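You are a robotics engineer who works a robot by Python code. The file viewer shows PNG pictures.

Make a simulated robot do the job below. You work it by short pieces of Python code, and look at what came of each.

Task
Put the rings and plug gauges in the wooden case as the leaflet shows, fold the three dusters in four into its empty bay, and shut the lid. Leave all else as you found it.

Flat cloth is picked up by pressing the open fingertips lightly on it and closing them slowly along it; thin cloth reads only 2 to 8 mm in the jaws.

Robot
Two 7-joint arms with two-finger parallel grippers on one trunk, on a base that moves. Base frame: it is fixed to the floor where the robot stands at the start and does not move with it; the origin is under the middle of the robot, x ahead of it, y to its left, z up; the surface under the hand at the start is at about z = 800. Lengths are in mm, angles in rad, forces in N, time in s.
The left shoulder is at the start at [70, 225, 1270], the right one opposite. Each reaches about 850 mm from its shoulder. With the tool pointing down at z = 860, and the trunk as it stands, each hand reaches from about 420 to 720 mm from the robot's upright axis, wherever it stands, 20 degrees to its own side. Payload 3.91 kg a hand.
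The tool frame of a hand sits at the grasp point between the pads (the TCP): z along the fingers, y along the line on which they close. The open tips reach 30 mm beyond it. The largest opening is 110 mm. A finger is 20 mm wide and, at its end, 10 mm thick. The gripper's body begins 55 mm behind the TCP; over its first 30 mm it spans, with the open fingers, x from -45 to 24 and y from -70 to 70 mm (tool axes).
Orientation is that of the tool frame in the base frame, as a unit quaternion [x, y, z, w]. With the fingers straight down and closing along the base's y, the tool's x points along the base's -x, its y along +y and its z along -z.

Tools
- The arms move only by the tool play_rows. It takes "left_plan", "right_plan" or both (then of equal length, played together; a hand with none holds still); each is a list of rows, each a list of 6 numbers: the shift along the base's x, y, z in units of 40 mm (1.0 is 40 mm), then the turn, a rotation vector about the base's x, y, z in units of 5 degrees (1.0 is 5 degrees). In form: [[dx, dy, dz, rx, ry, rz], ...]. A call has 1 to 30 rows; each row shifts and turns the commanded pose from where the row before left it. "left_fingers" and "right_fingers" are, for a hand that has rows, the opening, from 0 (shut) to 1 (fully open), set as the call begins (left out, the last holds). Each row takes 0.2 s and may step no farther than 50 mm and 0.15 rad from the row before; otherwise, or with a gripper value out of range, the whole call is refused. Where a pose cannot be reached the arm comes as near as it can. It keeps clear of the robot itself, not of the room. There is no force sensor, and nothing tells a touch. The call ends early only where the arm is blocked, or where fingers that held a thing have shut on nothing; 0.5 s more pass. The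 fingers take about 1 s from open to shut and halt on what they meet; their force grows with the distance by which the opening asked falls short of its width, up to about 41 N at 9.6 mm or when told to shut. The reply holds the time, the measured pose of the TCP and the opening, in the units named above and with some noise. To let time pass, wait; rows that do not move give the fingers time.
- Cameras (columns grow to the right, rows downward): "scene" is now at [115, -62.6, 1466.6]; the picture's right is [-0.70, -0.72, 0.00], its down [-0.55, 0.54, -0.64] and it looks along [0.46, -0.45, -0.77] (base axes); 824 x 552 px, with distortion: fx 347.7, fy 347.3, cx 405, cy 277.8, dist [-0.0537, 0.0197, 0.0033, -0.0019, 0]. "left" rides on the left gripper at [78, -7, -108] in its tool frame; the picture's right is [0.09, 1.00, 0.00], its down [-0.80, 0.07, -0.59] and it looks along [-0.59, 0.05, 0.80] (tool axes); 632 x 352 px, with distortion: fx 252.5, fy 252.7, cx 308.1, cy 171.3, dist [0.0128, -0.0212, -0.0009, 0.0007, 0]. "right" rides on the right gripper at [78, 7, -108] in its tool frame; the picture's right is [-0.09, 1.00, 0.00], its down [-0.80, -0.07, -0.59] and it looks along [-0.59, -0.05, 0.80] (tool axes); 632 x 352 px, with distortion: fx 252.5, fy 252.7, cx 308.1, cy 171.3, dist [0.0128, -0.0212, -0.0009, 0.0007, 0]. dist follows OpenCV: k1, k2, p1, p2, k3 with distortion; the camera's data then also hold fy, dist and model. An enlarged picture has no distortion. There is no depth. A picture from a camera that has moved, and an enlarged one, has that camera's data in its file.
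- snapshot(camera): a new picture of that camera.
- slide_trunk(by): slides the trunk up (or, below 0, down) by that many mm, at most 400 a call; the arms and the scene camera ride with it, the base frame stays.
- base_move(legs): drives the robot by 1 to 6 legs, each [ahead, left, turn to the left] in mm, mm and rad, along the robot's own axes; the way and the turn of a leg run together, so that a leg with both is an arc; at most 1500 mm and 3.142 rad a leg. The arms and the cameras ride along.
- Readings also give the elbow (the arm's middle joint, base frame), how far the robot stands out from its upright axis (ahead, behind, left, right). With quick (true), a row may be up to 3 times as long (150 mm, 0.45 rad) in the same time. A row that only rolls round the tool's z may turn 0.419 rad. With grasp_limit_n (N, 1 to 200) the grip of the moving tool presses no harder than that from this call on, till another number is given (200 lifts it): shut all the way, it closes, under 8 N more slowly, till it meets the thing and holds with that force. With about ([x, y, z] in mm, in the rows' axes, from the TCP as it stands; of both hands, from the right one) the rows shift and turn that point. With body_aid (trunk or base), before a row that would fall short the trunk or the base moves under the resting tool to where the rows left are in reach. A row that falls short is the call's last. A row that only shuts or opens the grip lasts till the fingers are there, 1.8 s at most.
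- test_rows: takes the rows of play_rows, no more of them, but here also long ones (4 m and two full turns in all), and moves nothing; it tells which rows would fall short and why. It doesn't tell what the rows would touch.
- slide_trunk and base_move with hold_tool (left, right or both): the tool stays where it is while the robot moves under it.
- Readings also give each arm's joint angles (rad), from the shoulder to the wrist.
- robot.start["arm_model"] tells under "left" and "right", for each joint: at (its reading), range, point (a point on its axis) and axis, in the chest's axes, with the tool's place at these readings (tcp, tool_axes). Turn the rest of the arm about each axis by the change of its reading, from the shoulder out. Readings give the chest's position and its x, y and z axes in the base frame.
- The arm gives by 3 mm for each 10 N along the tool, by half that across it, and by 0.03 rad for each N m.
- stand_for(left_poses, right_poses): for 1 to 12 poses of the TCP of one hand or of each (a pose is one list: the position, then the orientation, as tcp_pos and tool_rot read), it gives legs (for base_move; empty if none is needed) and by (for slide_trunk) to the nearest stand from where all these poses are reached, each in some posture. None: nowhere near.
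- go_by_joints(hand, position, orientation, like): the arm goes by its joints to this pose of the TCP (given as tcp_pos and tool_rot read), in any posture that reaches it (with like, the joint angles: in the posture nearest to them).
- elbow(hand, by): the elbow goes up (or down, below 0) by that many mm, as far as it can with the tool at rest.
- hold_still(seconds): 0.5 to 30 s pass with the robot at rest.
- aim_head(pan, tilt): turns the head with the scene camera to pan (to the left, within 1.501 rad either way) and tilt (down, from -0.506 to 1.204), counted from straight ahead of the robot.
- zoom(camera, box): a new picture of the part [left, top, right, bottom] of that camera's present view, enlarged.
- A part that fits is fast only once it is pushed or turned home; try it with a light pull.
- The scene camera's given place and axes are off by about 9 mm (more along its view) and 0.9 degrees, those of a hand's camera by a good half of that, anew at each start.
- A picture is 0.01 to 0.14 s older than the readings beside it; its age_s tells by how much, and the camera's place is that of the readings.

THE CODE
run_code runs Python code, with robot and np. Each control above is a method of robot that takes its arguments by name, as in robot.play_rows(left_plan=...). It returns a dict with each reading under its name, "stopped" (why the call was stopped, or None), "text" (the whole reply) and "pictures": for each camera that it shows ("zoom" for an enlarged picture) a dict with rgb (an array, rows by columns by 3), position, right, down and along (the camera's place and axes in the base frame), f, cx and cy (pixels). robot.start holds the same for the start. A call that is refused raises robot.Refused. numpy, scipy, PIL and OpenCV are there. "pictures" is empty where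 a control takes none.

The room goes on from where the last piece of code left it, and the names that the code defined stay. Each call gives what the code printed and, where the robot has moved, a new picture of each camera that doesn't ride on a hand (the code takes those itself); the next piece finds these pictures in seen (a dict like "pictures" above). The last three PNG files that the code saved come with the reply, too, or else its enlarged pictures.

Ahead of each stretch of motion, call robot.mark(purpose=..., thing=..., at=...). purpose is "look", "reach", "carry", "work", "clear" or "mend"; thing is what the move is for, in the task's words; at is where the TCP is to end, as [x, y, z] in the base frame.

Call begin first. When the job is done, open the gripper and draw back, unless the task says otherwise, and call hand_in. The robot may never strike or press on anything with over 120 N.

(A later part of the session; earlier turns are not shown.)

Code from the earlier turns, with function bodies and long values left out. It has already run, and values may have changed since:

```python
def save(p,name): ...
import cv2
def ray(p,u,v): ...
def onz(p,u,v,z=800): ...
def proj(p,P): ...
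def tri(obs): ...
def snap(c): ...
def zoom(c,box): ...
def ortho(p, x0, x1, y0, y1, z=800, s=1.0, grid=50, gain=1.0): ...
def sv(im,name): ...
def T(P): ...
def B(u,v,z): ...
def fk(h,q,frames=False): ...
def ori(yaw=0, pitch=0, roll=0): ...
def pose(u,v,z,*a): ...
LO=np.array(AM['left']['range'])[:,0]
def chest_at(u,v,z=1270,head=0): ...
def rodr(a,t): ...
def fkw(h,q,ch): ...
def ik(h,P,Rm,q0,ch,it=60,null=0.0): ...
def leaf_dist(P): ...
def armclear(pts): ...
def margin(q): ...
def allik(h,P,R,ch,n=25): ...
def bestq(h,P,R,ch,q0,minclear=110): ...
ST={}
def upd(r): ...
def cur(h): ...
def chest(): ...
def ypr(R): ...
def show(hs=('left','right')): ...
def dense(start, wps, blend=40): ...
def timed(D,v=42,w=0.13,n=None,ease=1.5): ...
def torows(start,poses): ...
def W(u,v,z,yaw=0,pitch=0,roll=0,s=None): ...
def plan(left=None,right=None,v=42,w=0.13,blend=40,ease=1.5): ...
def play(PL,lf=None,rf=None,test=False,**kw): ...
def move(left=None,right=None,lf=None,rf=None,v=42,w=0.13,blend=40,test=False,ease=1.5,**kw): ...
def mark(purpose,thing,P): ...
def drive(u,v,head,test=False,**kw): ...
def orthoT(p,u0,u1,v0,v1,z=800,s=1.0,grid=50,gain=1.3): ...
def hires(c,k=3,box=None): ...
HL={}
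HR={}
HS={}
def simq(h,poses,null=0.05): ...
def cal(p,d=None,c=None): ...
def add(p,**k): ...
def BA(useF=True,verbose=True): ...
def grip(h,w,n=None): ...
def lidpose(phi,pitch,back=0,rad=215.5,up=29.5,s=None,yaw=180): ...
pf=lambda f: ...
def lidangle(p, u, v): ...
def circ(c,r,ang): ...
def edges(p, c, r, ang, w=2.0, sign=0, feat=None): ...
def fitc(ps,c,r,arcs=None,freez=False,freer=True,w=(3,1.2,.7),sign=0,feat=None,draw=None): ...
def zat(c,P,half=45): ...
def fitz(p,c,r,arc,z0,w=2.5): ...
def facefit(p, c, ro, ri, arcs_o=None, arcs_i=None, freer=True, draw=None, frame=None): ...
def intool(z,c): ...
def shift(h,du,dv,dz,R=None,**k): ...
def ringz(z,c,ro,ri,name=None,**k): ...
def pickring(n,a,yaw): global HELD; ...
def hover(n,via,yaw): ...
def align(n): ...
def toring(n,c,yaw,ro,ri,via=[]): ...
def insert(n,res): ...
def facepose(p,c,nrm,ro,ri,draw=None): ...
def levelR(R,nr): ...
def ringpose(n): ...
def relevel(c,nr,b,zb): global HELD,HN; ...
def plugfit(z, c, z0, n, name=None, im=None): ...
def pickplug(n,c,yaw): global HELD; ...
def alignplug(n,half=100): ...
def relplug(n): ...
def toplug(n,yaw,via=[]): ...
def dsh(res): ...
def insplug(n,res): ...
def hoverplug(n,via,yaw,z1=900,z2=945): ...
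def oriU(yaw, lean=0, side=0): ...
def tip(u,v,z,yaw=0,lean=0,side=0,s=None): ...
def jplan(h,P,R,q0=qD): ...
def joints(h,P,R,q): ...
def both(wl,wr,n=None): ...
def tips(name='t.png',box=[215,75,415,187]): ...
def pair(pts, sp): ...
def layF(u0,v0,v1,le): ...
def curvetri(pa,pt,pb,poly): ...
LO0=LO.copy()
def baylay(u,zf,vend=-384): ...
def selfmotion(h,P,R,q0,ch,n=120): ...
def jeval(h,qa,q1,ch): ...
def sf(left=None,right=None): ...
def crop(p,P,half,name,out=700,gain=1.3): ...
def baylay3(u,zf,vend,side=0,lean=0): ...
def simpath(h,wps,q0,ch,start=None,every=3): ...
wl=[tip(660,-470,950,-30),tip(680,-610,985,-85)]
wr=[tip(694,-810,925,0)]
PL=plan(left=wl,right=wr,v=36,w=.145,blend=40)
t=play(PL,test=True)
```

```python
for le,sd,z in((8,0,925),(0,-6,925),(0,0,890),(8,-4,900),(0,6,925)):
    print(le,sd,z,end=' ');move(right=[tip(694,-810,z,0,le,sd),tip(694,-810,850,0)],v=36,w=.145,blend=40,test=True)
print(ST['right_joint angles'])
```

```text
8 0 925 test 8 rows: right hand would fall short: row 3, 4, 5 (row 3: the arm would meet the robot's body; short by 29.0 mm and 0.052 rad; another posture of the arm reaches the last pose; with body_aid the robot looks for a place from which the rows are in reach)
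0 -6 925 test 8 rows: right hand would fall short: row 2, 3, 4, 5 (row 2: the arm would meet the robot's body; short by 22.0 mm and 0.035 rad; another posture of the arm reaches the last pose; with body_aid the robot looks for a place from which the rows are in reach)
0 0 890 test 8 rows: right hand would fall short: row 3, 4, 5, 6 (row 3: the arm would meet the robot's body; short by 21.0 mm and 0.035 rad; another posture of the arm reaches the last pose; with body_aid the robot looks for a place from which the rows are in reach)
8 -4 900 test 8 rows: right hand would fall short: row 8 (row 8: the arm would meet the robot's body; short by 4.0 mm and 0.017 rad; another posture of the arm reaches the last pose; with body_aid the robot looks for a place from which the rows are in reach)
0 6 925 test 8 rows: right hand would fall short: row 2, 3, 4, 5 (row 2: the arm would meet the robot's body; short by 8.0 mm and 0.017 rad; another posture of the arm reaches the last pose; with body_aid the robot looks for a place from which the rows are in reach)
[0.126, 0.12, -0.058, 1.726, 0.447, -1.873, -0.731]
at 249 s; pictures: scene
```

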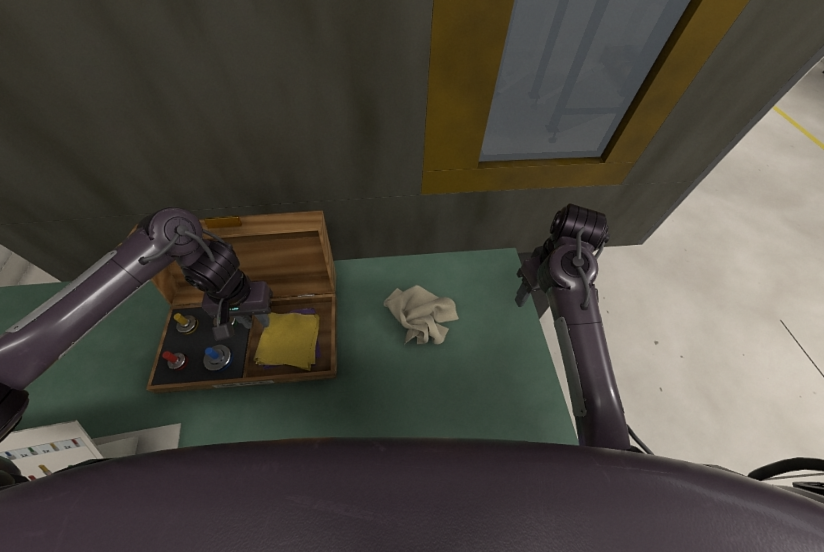

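```python
ch=chest();qa=np.array(ST['right_joint angles'])
for t in [(694,-810,935,0),(680,-830,950,10),(670,-860,960,20)]:
    P,R,_=tip(*t);print(t)
    for q0 in([1.4,.7,-1.9,1.4,-1.2,-.1,2.3],[1.0,.9,-1.3,1.4,-1.35,-.4,2.1],[.3,.2,-.4,1.5,-.5,-1.7,.6]):
        q,e,pts=ik('right',P,R.as_matrix(),q0,ch);print('   ',np.round(jeval('right',qa,q,ch)),q.round(2).tolist(),round(e),T(pts[3]).round())
P,R,_=tip(694,-810,935,0);qr,e,pts=ik('right',P,R.as_matrix(),[1.4,.7,-1.9,1.4,-1.2,-.1,2.3],ch)
LO[1]=-0.1
ch2=chest_at(196,-648,1330,-6.2)
wr=[tip(694,-810,800,0),tip(640,-905,830,57),tip(640,-900,930,70),tip(600,-893,1045,90,10),tip(540,-893,1040,90,10),tip(600,-893,980,90,5),tip(720,-893,860,90),tip(775,-893,808,90),tip(660,-890,800,90),tip(600,-885,930,90),tip(740,-875,809,90)]
simpath('right',wr,qr,ch2,start=tip(694,-810,880,0)[:2],every=4);LO[:]=LO0
```

```text
(694, -810, 935, 0)
    [252. 494. 935.   0.] [1.39, 0.4, -1.83, 1.34, -1.21, -0.09, 2.41] 0 [  512. -1006.  1330.]
    [173. 563. 935.   0.] [1.1, 0.41, -1.34, 1.26, -1.46, -0.41, 2.24] 0 [  488. -1006.  1262.]
    [  9. 620. 935.   0.] [0.26, -0.13, -0.1, 1.49, -0.47, -1.79, 0.49] 0 [ 346. -848. 1103.]
(680, -830, 950, 10)
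    [270. 504. 950.   0.] [1.44, 0.49, -1.85, 1.46, -1.22, -0.08, 2.26] 0 [  502. -1030.  1344.]
    [196. 567. 950.   0.] [1.14, 0.51, -1.39, 1.39, -1.46, -0.36, 2.12] 0 [  480. -1032.  1275.]
    [  6. 629. 946.   4.] [0.23, -0.16, -0.01, 1.58, -0.57, -1.85, 0.32] 0 [ 336. -840. 1101.]
(670, -860, 960, 20)
    [287. 524. 952.   0.] [1.48, 0.59, -1.88, 1.54, -1.21, -0.06, 2.07] 0 [  487. -1055.  1356.]
    [213. 587. 952.   0.] [1.16, 0.61, -1.4, 1.48, -1.46, -0.32, 1.94] 0 [  466. -1057.  1286.]
    [  4. 629. 952.   0.] [0.21, -0.19, 0.11, 1.64, -0.67, -1.9, 0.12] 0 [ 332. -833. 1101.]
     [ 694. -810.  900.] [1.34, 0.38, -1.78, 1.29, -1.23, -0.12, 2.37] 0 [  509. -1004.  1262.]
     [ 681. -833.  837.] [1.15, 0.41, -1.69, 1.2, -1.16, -0.24, 1.98] 0 [  488. -1011.  1215.]
     [ 651. -886.  854.] [1.22, 0.62, -1.77, 1.42, -1.13, -0.22, 1.45] 0 [  464. -1064.  1241.]
     [ 640. -901.  938.] [1.5, 0.73, -1.9, 1.67, -1.2, -0.09, 1.22] 0 [  456. -1092.  1308.]
     [ 605. -895. 1050.] [1.87, 0.89, -2.0, 2.09, -1.25, -0.05, 1.13] 0 [  414. -1122.  1385.]
     [ 572. -893. 1034.] [1.83, 0.95, -2.0, 2.18, -1.25, -0.11, 1.09] 0 [  403. -1132.  1372.]
     [ 657. -893.  952.] [1.54, 0.71, -1.91, 1.67, -1.18, -0.09, 0.84] 0 [  462. -1087.  1318.]
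     [ 742. -893.  869.] [1.3, 0.38, -1.82, 0.96, -1.15, -0.01, 0.5] 0 [  506. -1003.  1251.]
     [ 687. -891.  832.] [1.16, 0.51, -1.71, 1.17, -1.12, -0.19, 0.53] 0 [  476. -1037.  1221.]
     [ 620. -887.  917.] [1.41, 0.74, -1.87, 1.71, -1.19, -0.16, 0.85] 0 [  453. -1092.  1290.]
     [ 667. -880.  902.] [1.4, 0.6, -1.88, 1.48, -1.16, -0.1, 0.77] 0 [  479. -1061.  1282.]
     [ 740. -875.  839.] [1.21, 0.31, -1.75, 0.86, -1.13, -0.08, 0.45] 0 [ 505. -983. 1226.]
right worst 0.0 margin 0.19
at 249 s; pictures: none, as the robot has not moved
```

```python
P,R,_=tip(690,-815,935,0)
qr=jplan('right',P,R,q0=[1.15,.41,-1.42,1.27,-1.42,-.36,2.26]) if False else ik('right',P,R.as_matrix(),[1.18,.41,-1.48,1.28,-1.40,-.33,2.28],ch)[0]
print(qr.round(2),np.round(jeval('right',qa,qr,ch)))
for s in np.linspace(0,1,9):
    p,Rm,pts,_=fkw('right',qa+s*(qr-qa),ch);print('   tcp',T(p).round(),'dir',T(Rm[:,2]).round(1),'cam',T(p+Rm@[78,0,-108]).round(),'elbow',T(pts[3]).round())
```

```text
[ 1.17  0.44 -1.47  1.31 -1.4  -0.32  2.29] [196. 551. 935.   0.]
   tcp [ 642. -963.  982.] dir [ 0. -0. -1.] cam [ 566. -981. 1090.] elbow [ 299. -920. 1092.]
   tcp [ 723. -929. 1016.] dir [ 0.2 -0.2 -1. ] cam [ 624. -931. 1105.] elbow [ 335. -932. 1103.]
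   tcp [ 787. -872. 1051.] dir [ 0.5 -0.2 -0.9] cam [ 670. -876. 1113.] elbow [ 368. -944. 1119.]
   tcp [ 825. -803. 1074.] dir [ 0.6 -0.1 -0.8] cam [ 698. -821. 1112.] elbow [ 399. -956. 1138.]
   tcp [ 831. -738. 1074.] dir [ 0.7  0.1 -0.7] cam [ 706. -774. 1100.] elbow [ 426. -968. 1162.]
   tcp [ 813. -698. 1051.] dir [ 0.6  0.2 -0.8] cam [ 693. -748. 1081.] elbow [ 449. -979. 1188.]
   tcp [ 778. -698. 1013.] dir [ 0.5  0.2 -0.9] cam [ 666. -750. 1064.] elbow [ 467. -991. 1217.]
   tcp [ 735. -740.  978.] dir [ 0.3  0.2 -1. ] cam [ 636. -776. 1059.] elbow [  482. -1003.  1247.]
   tcp [ 690. -815.  965.] dir [ 0. -0. -1.] cam [ 612. -815. 1073.] elbow [  492. -1015.  1279.]
at 249 s; pictures: none, as the robot has not moved
```

```python
P,R,_=tip(668,-825,945,0);qr=ik('right',P,R.as_matrix(),[1.15,.46,-1.42,1.38,-1.42,-.36,2.26],ch)[0];print(qr.round(2),np.round(jeval('right',qa,qr,ch)))
mark('reach','beige duster',tip(694,-810,800,0)[0])
joints('right',P,R,qr);show(['right'])
wl=[tip(660,-470,950,-30),tip(680,-610,985,-85)]
wr=[tip(694,-810,925,0)]
PL=plan(left=wl,right=wr,v=36,w=.145,blend=40);t=play(PL,test=True)
if 'every row' in t:
    play(PL,lf=30,rf=34);upd(robot.slide_trunk(by=-54));show()
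    HR[20]=hires('right',3,[150,0,480,215]);HL[20]=hires('left',3,[100,0,560,215]);save(HR[20],'r1.png');save(HL[20],'l1.png')
    sv(orthoT(cal(HR[20]),630,790,-890,-720,z=801,s=4,grid=10,gain=1.2),'o1.png')
```

```text
[ 1.13  0.52 -1.41  1.44 -1.45 -0.36  2.33] [206. 558. 945.   0.]
right uvz [ 668.8 -824.6  975.2] ypr [-0.2 -0.3  0.2] open 59.5 q [ 1.21  0.52 -1.51  1.47 -1.4  -0.3   2.38] elbow [  482. -1040.  1289.]
t 253.3 stopped None chest [ 203.5 -650.3 1384.1] head -6.2
test 12 rows: every row is in reach
left uvz [ 679.6 -610.5  961.7] ypr [-85.2   0.   -0.2] open 29.7 q [ 1.54  0.44 -1.87  1.6  -1.26 -0.04  1.35] elbow [ 580. -355. 1315.]
right uvz [ 693.2 -811.3  901.7] ypr [ 0.3  0.2 -0.3] open 34.6 q [ 1.33  0.41 -1.74  1.34 -1.26 -0.16  2.38] elbow [  506. -1011.  1258.]
t 258.1 stopped None chest [ 203.6 -651.6 1329. ] head -6.2
at 258 s; pictures: scene, r1.png, l1.png, o1.png
```

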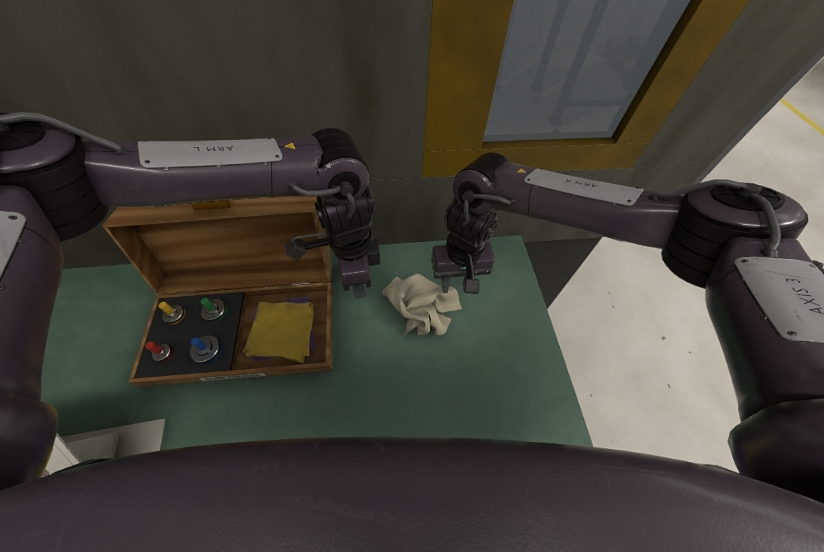

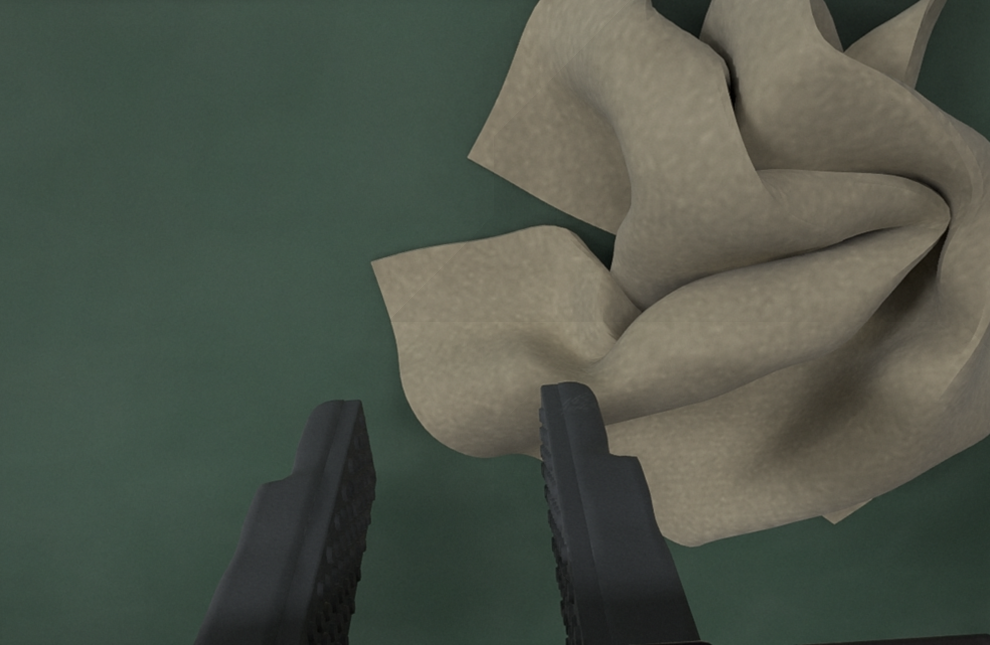

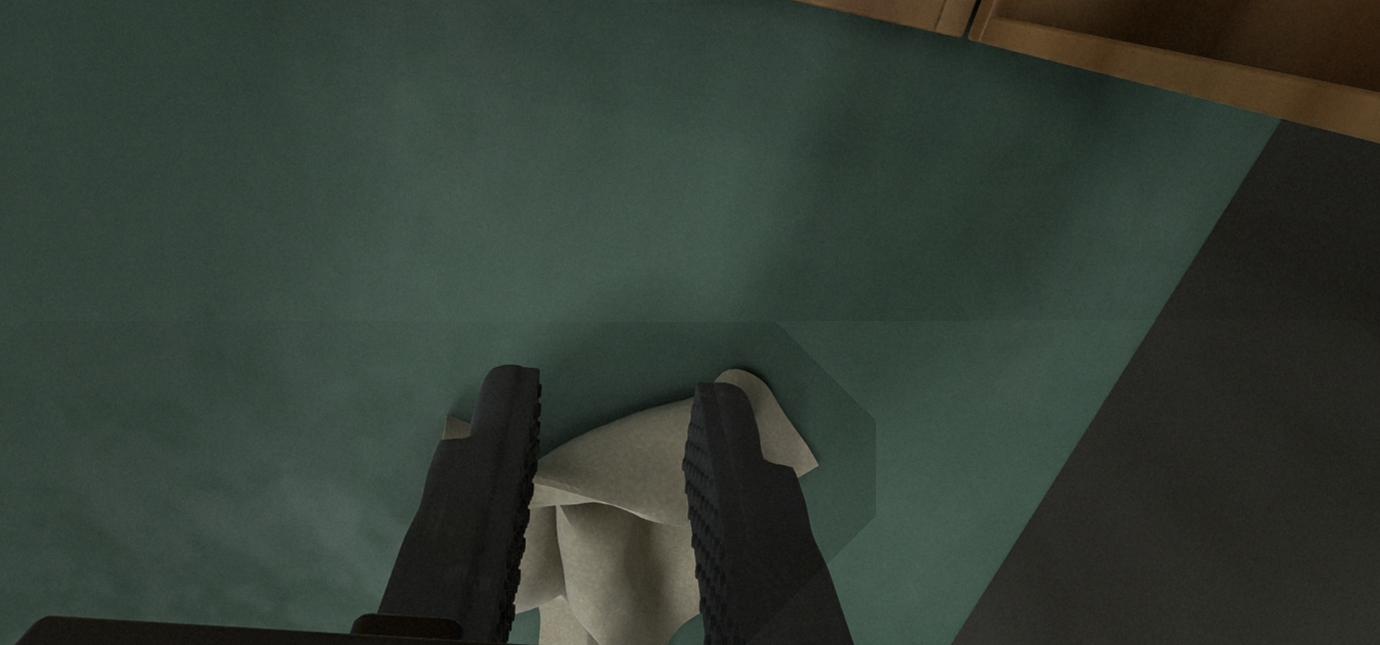

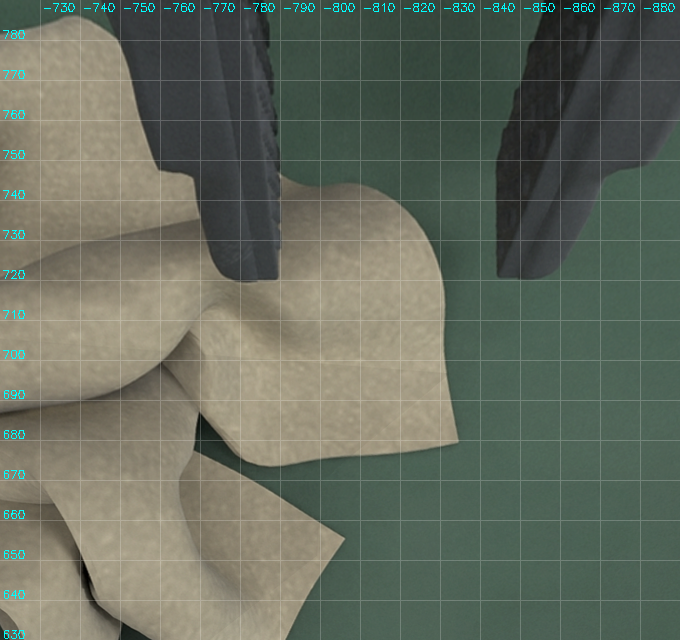

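```python
c1=(690,-810.5)
move(right=[tip(*c1,815,2,s=22),tip(*c1,799.6,2,s=6)],rf=30,blend=0);show(['right'])
save(zoom('right',[215,60,415,172]),'r0.png')
grip('right',0,7);show(['right'])
save(zoom('right',[215,60,415,172]),'r1.png')
```

```text
right uvz [ 691.1 -809.4  831.3] ypr [ 1.9 -0.   0.3] open 29.7 q [ 1.21  0.34 -1.79  1.16 -1.12 -0.18  2.25] elbow [ 503. -991. 1222.]
t 260.6 stopped None chest [ 203.1 -651.2 1329. ] head -6.2
right uvz [ 691.3 -809.5  831.4] ypr [2.  0.4 0.4] open 1.8 q [ 1.21  0.35 -1.79  1.17 -1.11 -0.18  2.25] elbow [ 503. -993. 1222.]
t 263.1 stopped None chest [ 203.2 -651.1 1329. ] head -6.2
at 263 s; pictures: scene, r0.png, r1.png
```

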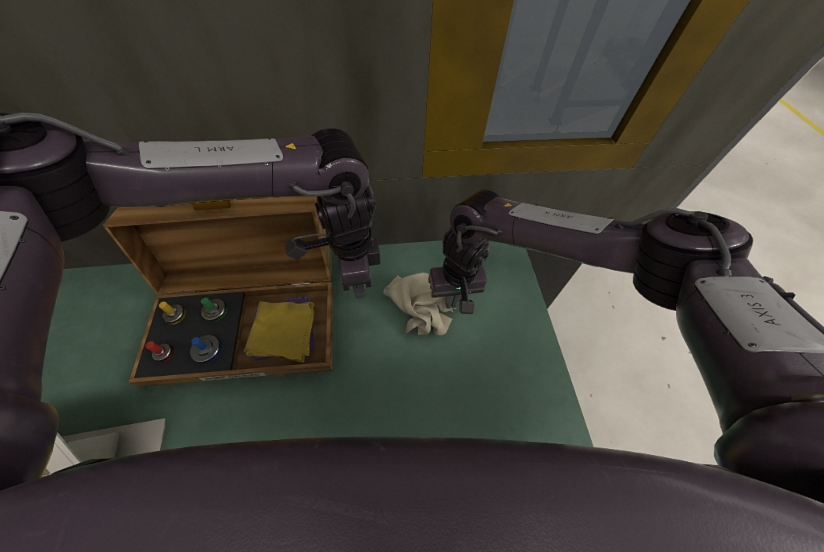

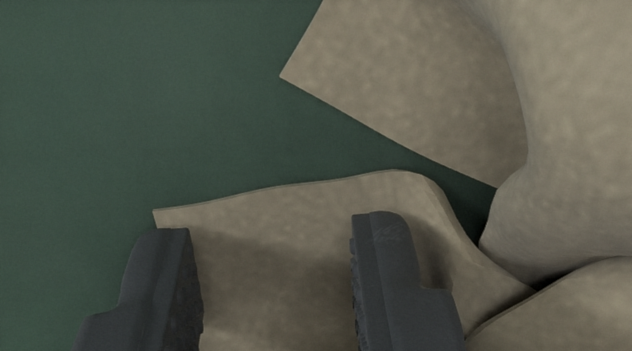

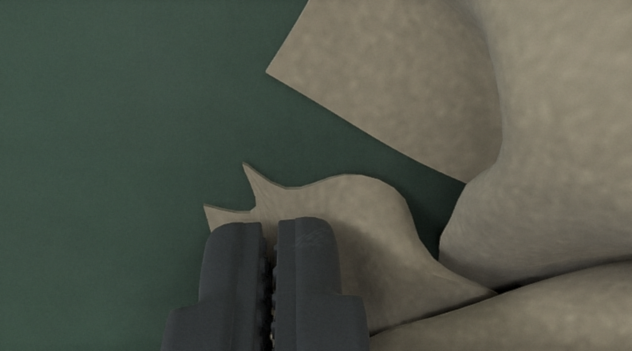

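```python
wr=[tip(688,-822,822,8),tip(660,-875,830,38),tip(642,-900,830,55)]
PL=plan(right=wr,v=16,blend=20);t=play(PL,test=True)
mark('work','beige duster',wr[-1][0])
if 'every row' in t: play(PL,rf=0,grasp_limit_n=15);show(['right'])
HS[5]=hires('scene',5,[365,240,545,370]);save(HS[5],'s.png');save(snap('right'),'r1.png')
```

```text
test 10 rows: every row is in reach
right uvz [ 640.3 -901.1  857.9] ypr [54.9 -0.3 -0. ] open 1.8 q [ 1.39  0.65 -2.02  1.54 -1.01 -0.13  1.39] elbow [  469. -1075.  1277.]
t 265.6 stopped None chest [ 203.8 -652.2 1329.4] head -6.2
at 266 s; pictures: scene, s.png, r1.png
```

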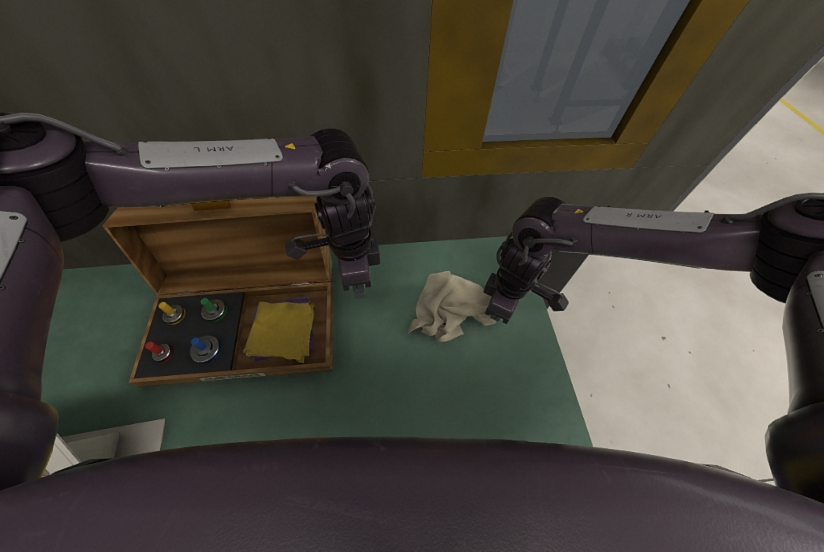

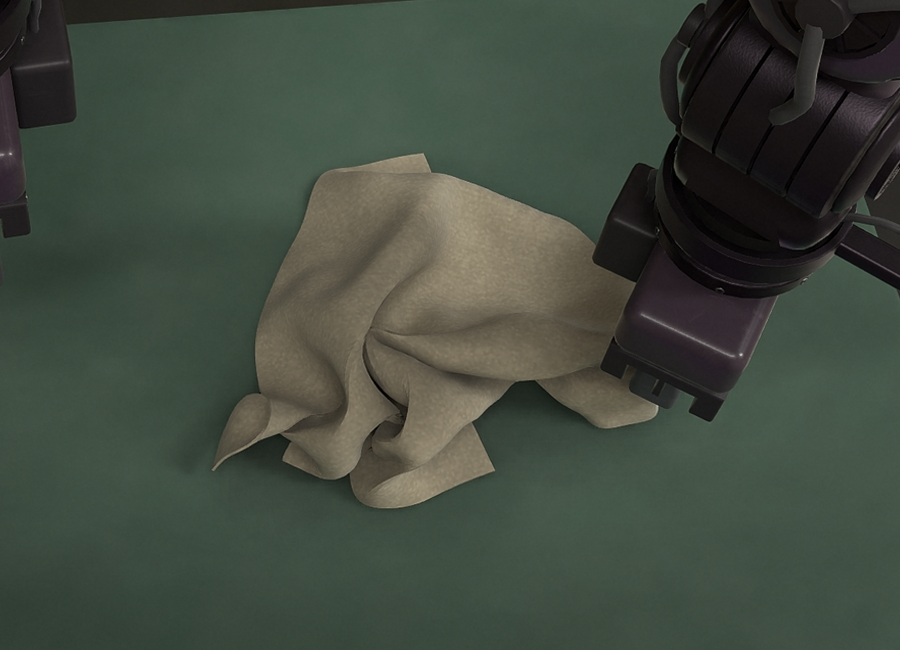

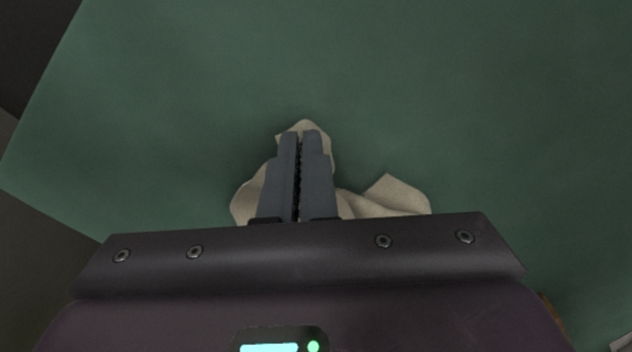

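```python
s5=cal(HS[5]);C5=T(onz(s5,423,154,801));E5=T(onz(s5,350,167,802));print(C5,E5,T(onz(s5,494,470,801)))
d=(E5-C5)[:2];d/=np.linalg.norm(d);psi=np.degrees(np.arctan2(-d[0],d[1]))-180;print(d,psi)
g=C5[:2]+d*18
wl=[tip(730,-680,915,-130),tip(*g,865,psi)]
PL=plan(left=wl,v=32,w=.145,blend=40);t=move(left=wl+[tip(*g,800,psi)],test=True)
mark('reach','beige duster',tip(*g,800,psi)[0])
if 'every row' in t:
    play(PL);show(['left'])
    HL[21]=hires('left',3,[150,0,480,215]);save(HL[21],'l1.png')
    sv(orthoT(cal(HL[21]),700,830,-840,-690,z=801,s=5,grid=10,gain=1.2),'o1.png')
```

```text
[ 786.16 -823.28  801.  ] [ 781.1 -785.9  802. ] [ 616.69 -827.49  801.  ]
[-0.13  0.99] -172.29912510252493
test 15 rows: left hand would fall short: row 11, 12, 13, 14, 15 (row 11: the arm would meet the robot's body; short by 8.0 mm and 0.035 rad; no clear posture reaches the last pose from here; it does with the base 71.0 mm ahead and -71.0 to the left; with body_aid the robot looks for a place from which the rows are in reach)
at 266 s; pictures: scene
```

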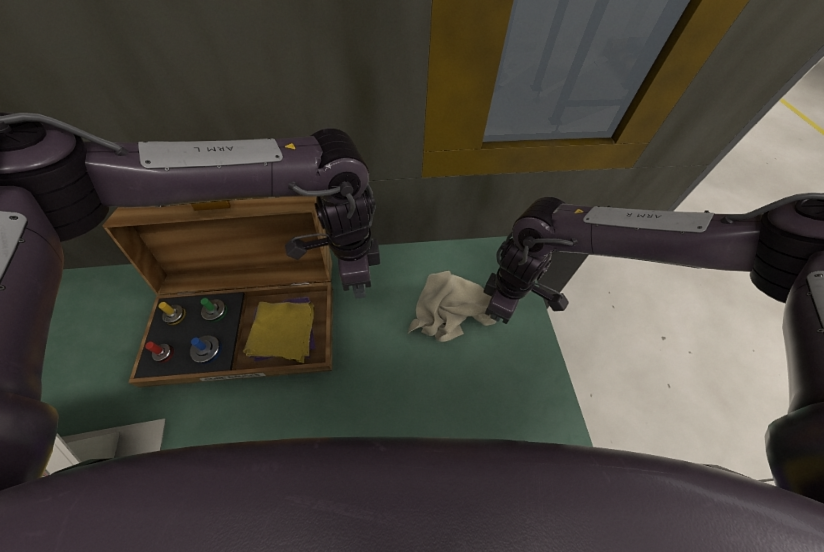

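```python
sv(orthoT(s5,560,830,-950,-650,z=801,s=3.2,grid=20,gain=1.3),'o1.png')
C2=T(onz(s5,494,470,801))[:2];ds=T(onz(s5,430,497,801))[:2]-C2;ds/=np.linalg.norm(ds);dh=T(onz(s5,472,424,801))[:2]-C2;dh/=np.linalg.norm(dh);print(C2,ds,dh)
psi=np.degrees(np.arctan2(-ds[0],ds[1]))-180;g=C2+19*ds+8*dh;print(psi,g)
wl=[tip(650,-700,915,-125),tip(*g,865,psi),tip(*g,800,psi)]
for sd,yw in((35,55),(45,70)):
    wr=[tip(641,-901,828,yw,0,sd)]
    move(left=wl,right=wr+[tip(641,-901.1,828,yw,0,sd,s=.03)],test=True)
move(left=wl,test=True)
print(sf([tip(*g,800,psi)],[tip(641,-901,828,55,0,35)]))
```

```text
[ 616.69 -827.49] [-0.31  0.95] [0.97 0.25]
-161.73506385720677 [ 618.49 -807.48]
test 14 rows: every row is in reach
test 14 rows: every row is in reach
test 14 rows: every row is in reach
(array([ 198., -647.]), -6, -300.0)
at 266 s; pictures: scene, o1.png
```

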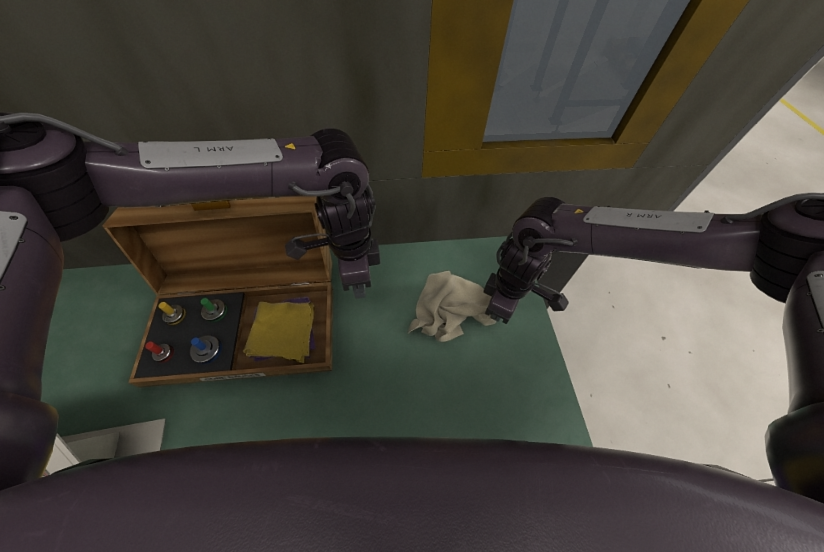

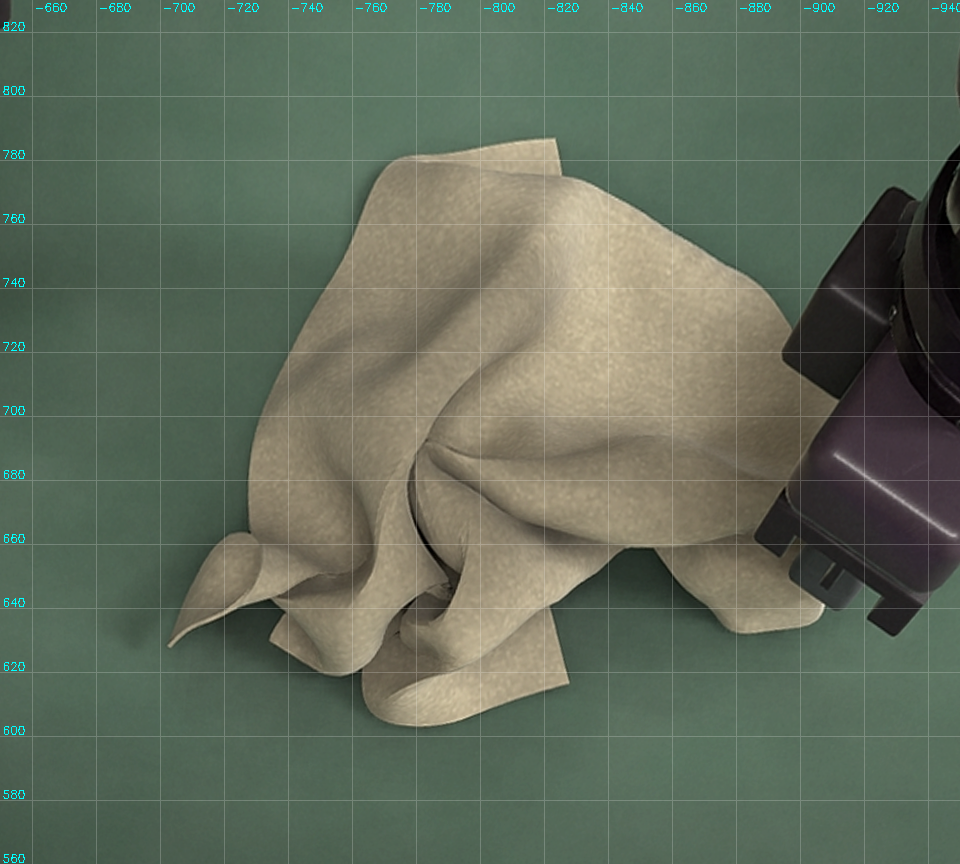

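```python
def handpts(P,R):
    pts=[[x,y,z] for x in(-45,-10,24) for y in(-70,-35,0,35,70) for z in(-55,-85,-115)]+[[x,y,z] for x in(-10,10) for y in(-25,25) for z in(30,0,-30)]
    pts+=[[50*np.cos(a),50*np.sin(a),z] for a in np.arange(0,6.28,.52) for z in(-140,-190,-240)]+[[100,y,z] for y in(-25,25) for z in(-90,-130)]
    return P+R.apply(np.array(pts,float))
from scipy.spatial.distance import cdist
def gap(PL):
    n=len(next(iter(PL.values())));return min(cdist(handpts(*(PL['left'][k] if 'left' in PL else cur('left'))),handpts(*(PL['right'][k] if 'right' in PL else cur('right')))).min() for k in range(n))
wr=[tip(670,-910,835,5,0,46)];wl=[tip(650,-690,920,-125),tip(*g,868,psi)]
PL=plan(left=wl,right=wr,v=30,w=.12,blend=40);t=play(PL,test=True)
print('gap',gap(PL),cdist(handpts(*tip(*g,800,psi)[:2]),handpts(*wr[0][:2])).min())
mark('reach','beige duster',tip(*g,800,psi)[0])
if 'every row' in t and gap(PL)>25:
    play(PL,lf=27);show()
    HL[21]=hires('left',3,[150,0,480,215]);save(HL[21],'l1.png')
    sv(orthoT(cal(HL[21]),570,690,-880,-730,z=801,s=6,grid=10,gain=1.3),'o1.png')
```

```text
test 13 rows: every row is in reach
gap 49.02327928829914 42.67117285525964
left uvz [ 618.4 -807.   897.9] ypr [-161.6    0.2   -0. ] open 25.5 q [ 1.47 -0.24 -2.07  1.14 -1.09  0.1   0.29] elbow [ 564. -552. 1293.]
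right uvz [ 670.8 -931.   855.2] ypr [ 3.7  3.5 45.8] open 1.8 q [ 1.06  0.78 -1.66  1.03 -0.87  0.71  1.66] elbow [  420. -1099.  1219.]
t 269.4 stopped None chest [ 203.5 -654.1 1330.9] head -6.2
at 269 s; pictures: scene, l1.png, o1.png
```

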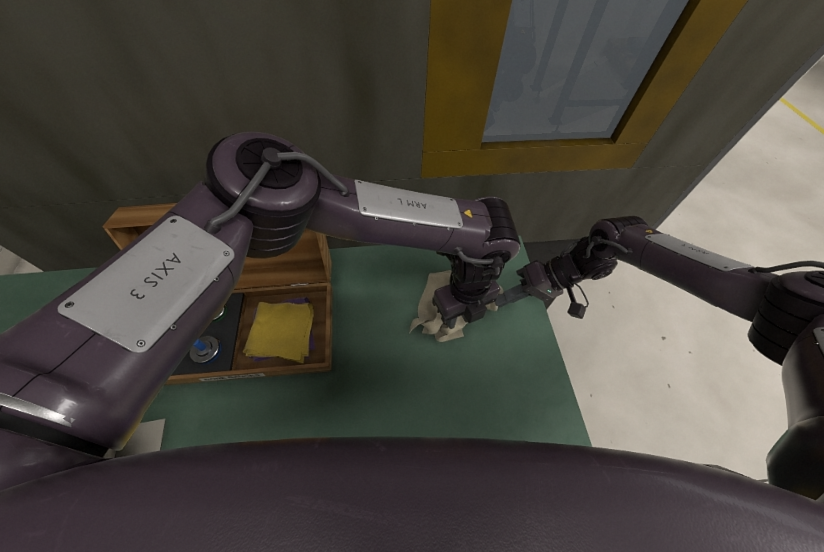

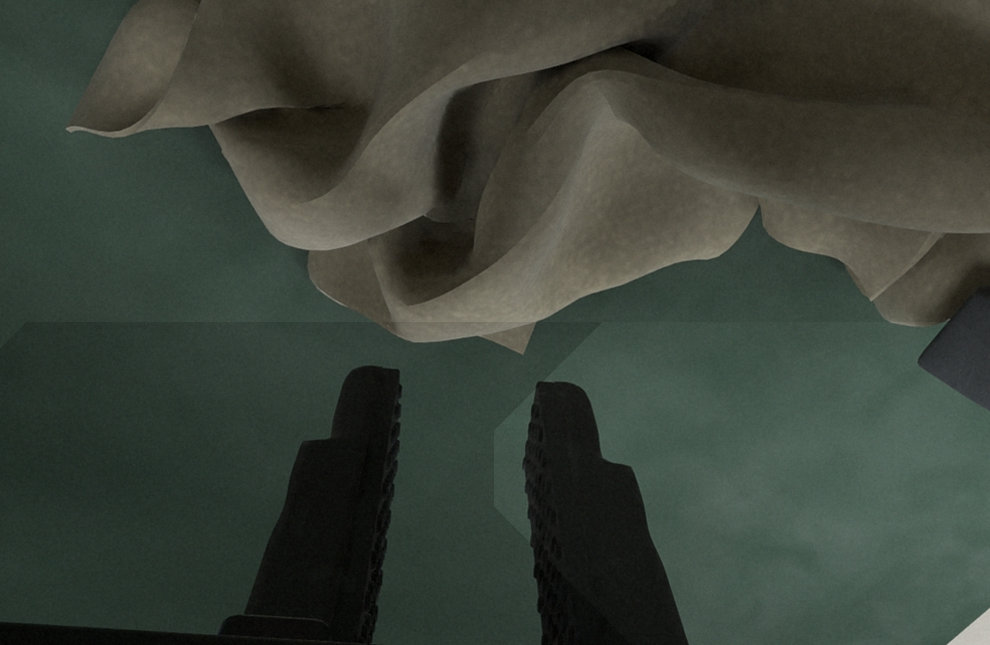

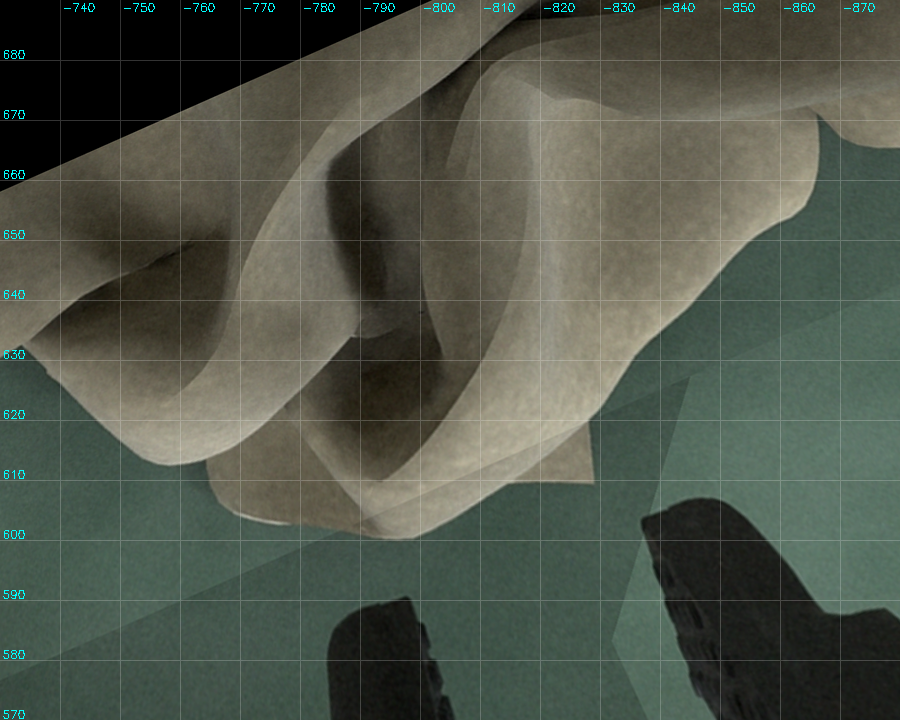

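```python
HS[6]=hires('scene',6,[400,290,510,365]);save(HS[6],'s.png');s6=cal(HS[6])
HR[21]=hires('right',3,[200,0,632,230]);save(HR[21],'r1.png')
sv(orthoT(s6,570,690,-880,-730,z=801,s=6,grid=10,gain=1.5),'o1.png')
```

```text
at 269 s; pictures: s.png, r1.png, o1.png
```

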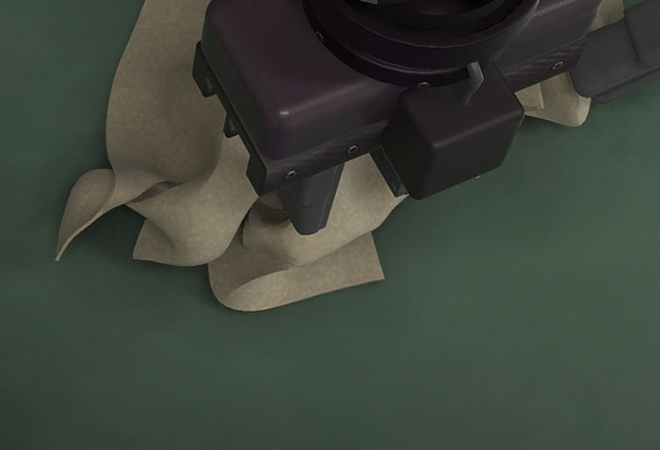

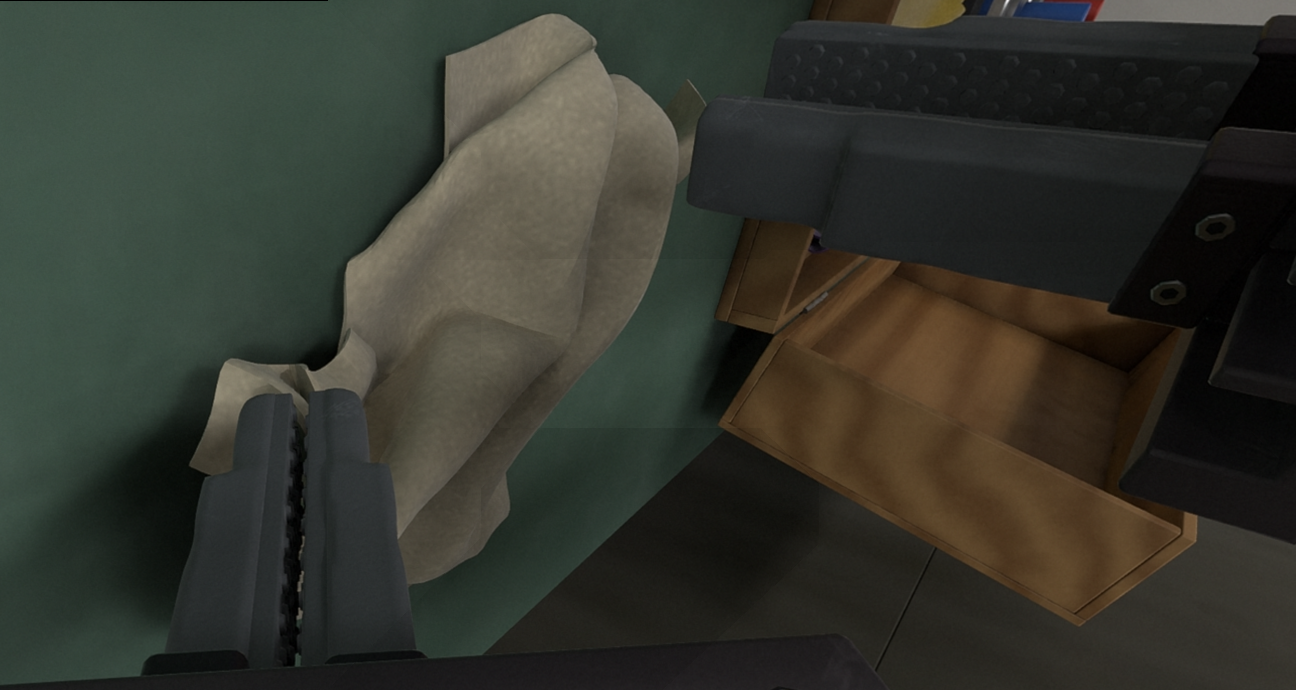

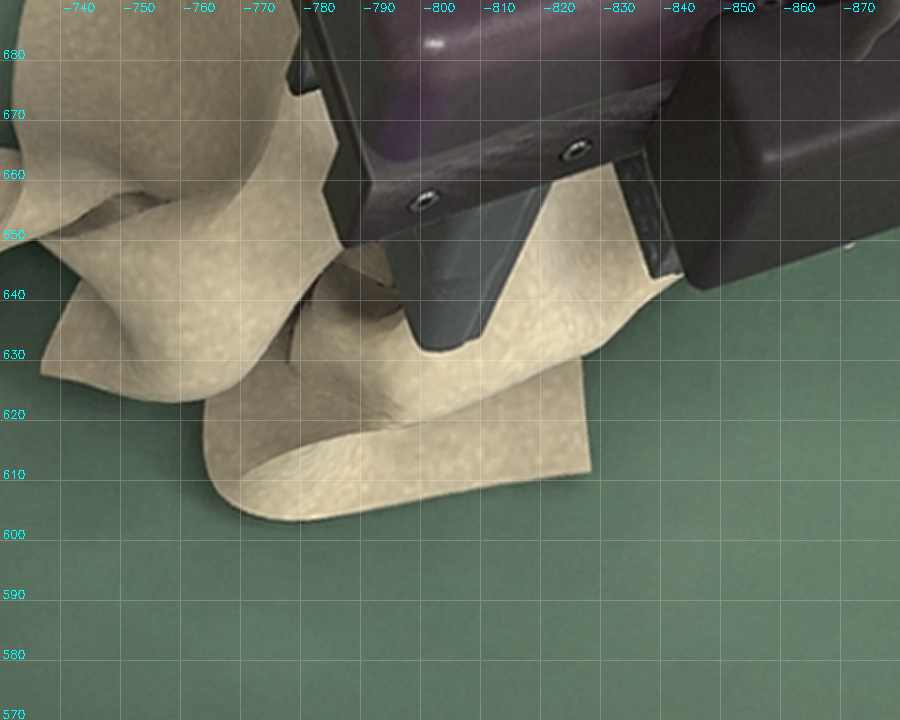

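```python
psi=-172.4;g=(610.8,-810.5)
wl=[tip(600,-812,835,psi,s=18),tip(603,-811.5,806,psi,s=10),tip(*g,804,psi,s=5),tip(*g,799.6,psi,s=4)]
PL=plan(left=wl,blend=2);t=play(PL,test=True);print(gap(PL))
if 'every row' in t:
    play(PL);show(['left']);save(zoom('left',[215,60,415,172]),'l0.png')
    grip('left',0,7);show(['left']);save(zoom('left',[215,60,415,172]),'l1.png');save(zoom('right',[230,0,450,125]),'r1.png')
```

```text
test 10 rows: every row is in reach
39.49896745874876
left uvz [ 610.4 -810.8  831.5] ypr [-172.3   -0.4    0.1] open 25.5 q [ 1.25 -0.29 -2.05  0.92 -1.08 -0.03 -0.05] elbow [ 544. -563. 1232.]
t 271.7 stopped None chest [ 202.6 -653.9 1329.6] head -6.2
left uvz [ 610.9 -811.4  831.5] ypr [-172.4   -0.5   -0.1] open 1.0 q [ 1.25 -0.29 -2.05  0.92 -1.08 -0.04 -0.06] elbow [ 543. -564. 1232.]
t 276.9 stopped None chest [ 202.9 -654.1 1329.6] head -6.2
at 277 s; pictures: scene, l0.png, l1.png, r1.png
```

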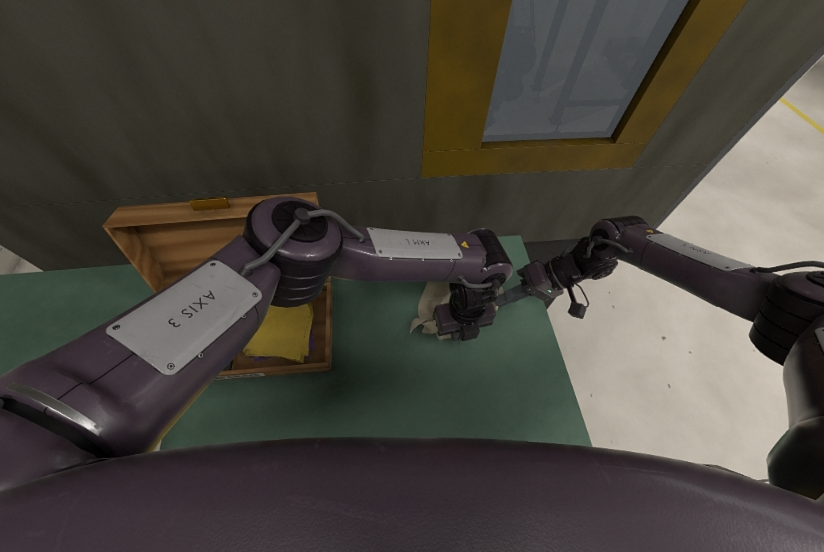

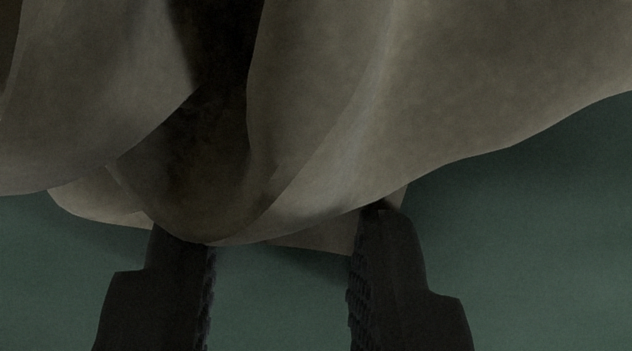

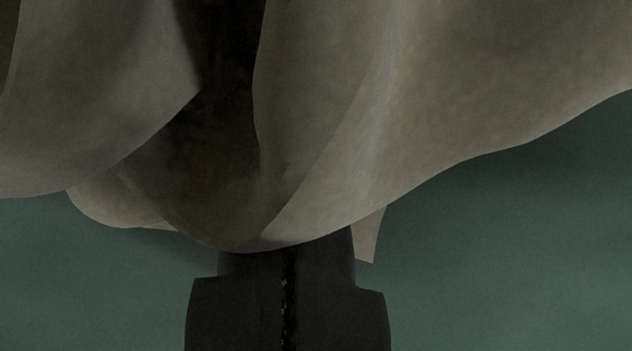

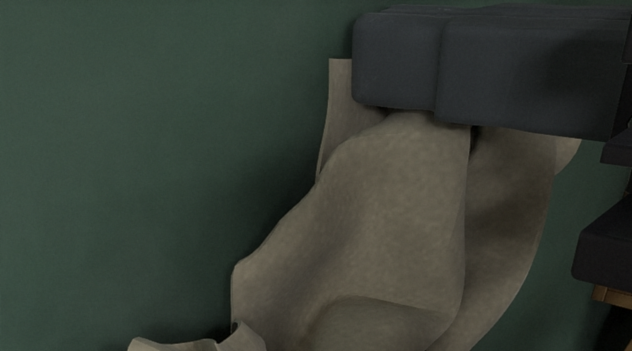

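```python
z=zoom('scene',[420,305,490,352]);sv(np.clip(z['rgb']*1.6,0,255).astype(np.uint8),'s.png')
z=zoom('left',[255,110,360,170]);sv(cv2.resize(np.clip(z['rgb']*3.,0,255).astype(np.uint8),None,fx=1.5,fy=1.5),'l1.png')
```

```text
at 277 s; pictures: s.png, l1.png
```

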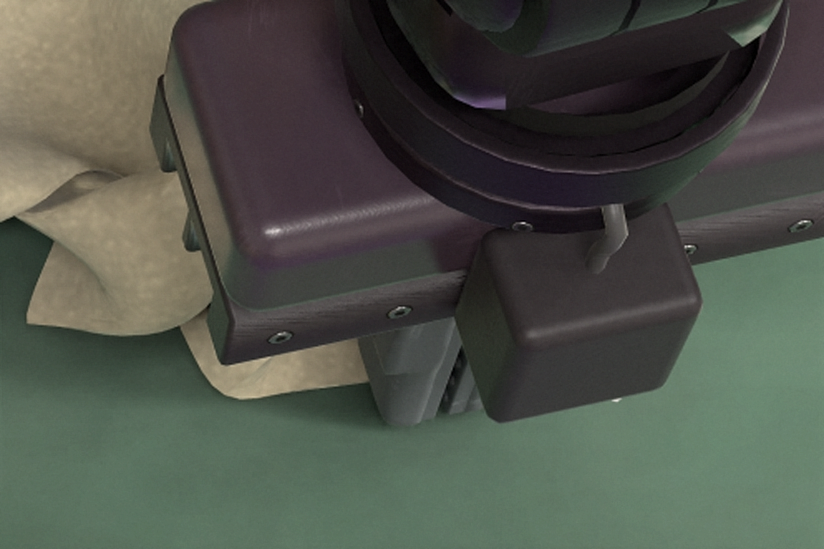

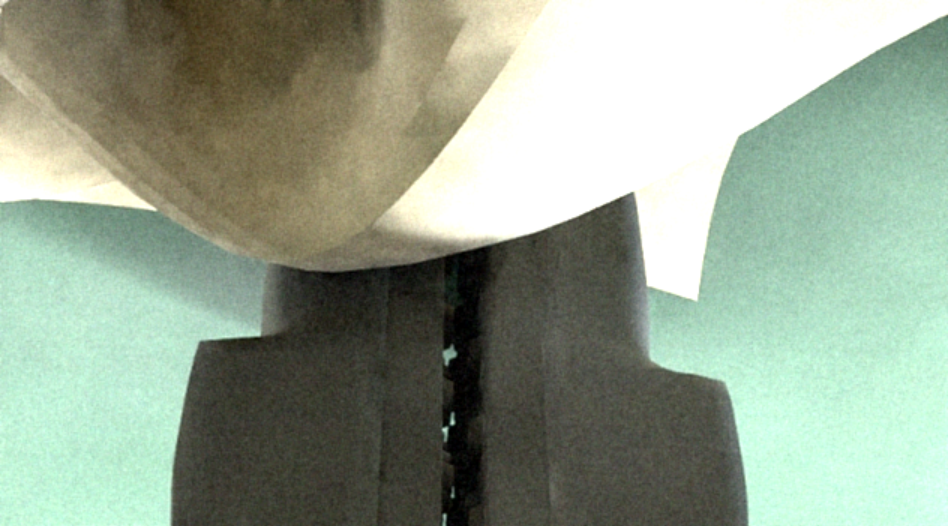

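```python
show()
```

```text
left uvz [ 610.9 -811.4  831.5] ypr [-172.4   -0.5   -0.1] open 1.0 q [ 1.25 -0.29 -2.05  0.92 -1.08 -0.04 -0.06] elbow [ 543. -564. 1232.]
right uvz [ 670.1 -931.2  855. ] ypr [ 3.7  3.5 45.8] open 1.8 q [ 1.06  0.79 -1.66  1.04 -0.88  0.7   1.66] elbow [  419. -1099.  1218.]
t 276.9 stopped None chest [ 202.9 -654.1 1329.6] head -6.2
at 277 s; pictures: none, as the robot has not moved
```

```python
ps=snap('scene');ps['cam']='scene';save(ps,'s.png')
pl=hires('left',2);pr=hires('right',2)
sv(np.clip(pl['rgb']*1.3,0,255).astype(np.uint8),'l.png');sv(np.clip(pr['rgb']*1.3,0,255).astype(np.uint8),'r.png')
print(proj(cal(ps),[B(610,-810,800),B(690,-785,820),B(670,-910,835)]))
```

```text
[[455.76 337.41]
 [440.19 302.37]
 [497.   302.57]]
at 277 s; pictures: s.png, l.png, r.png
```

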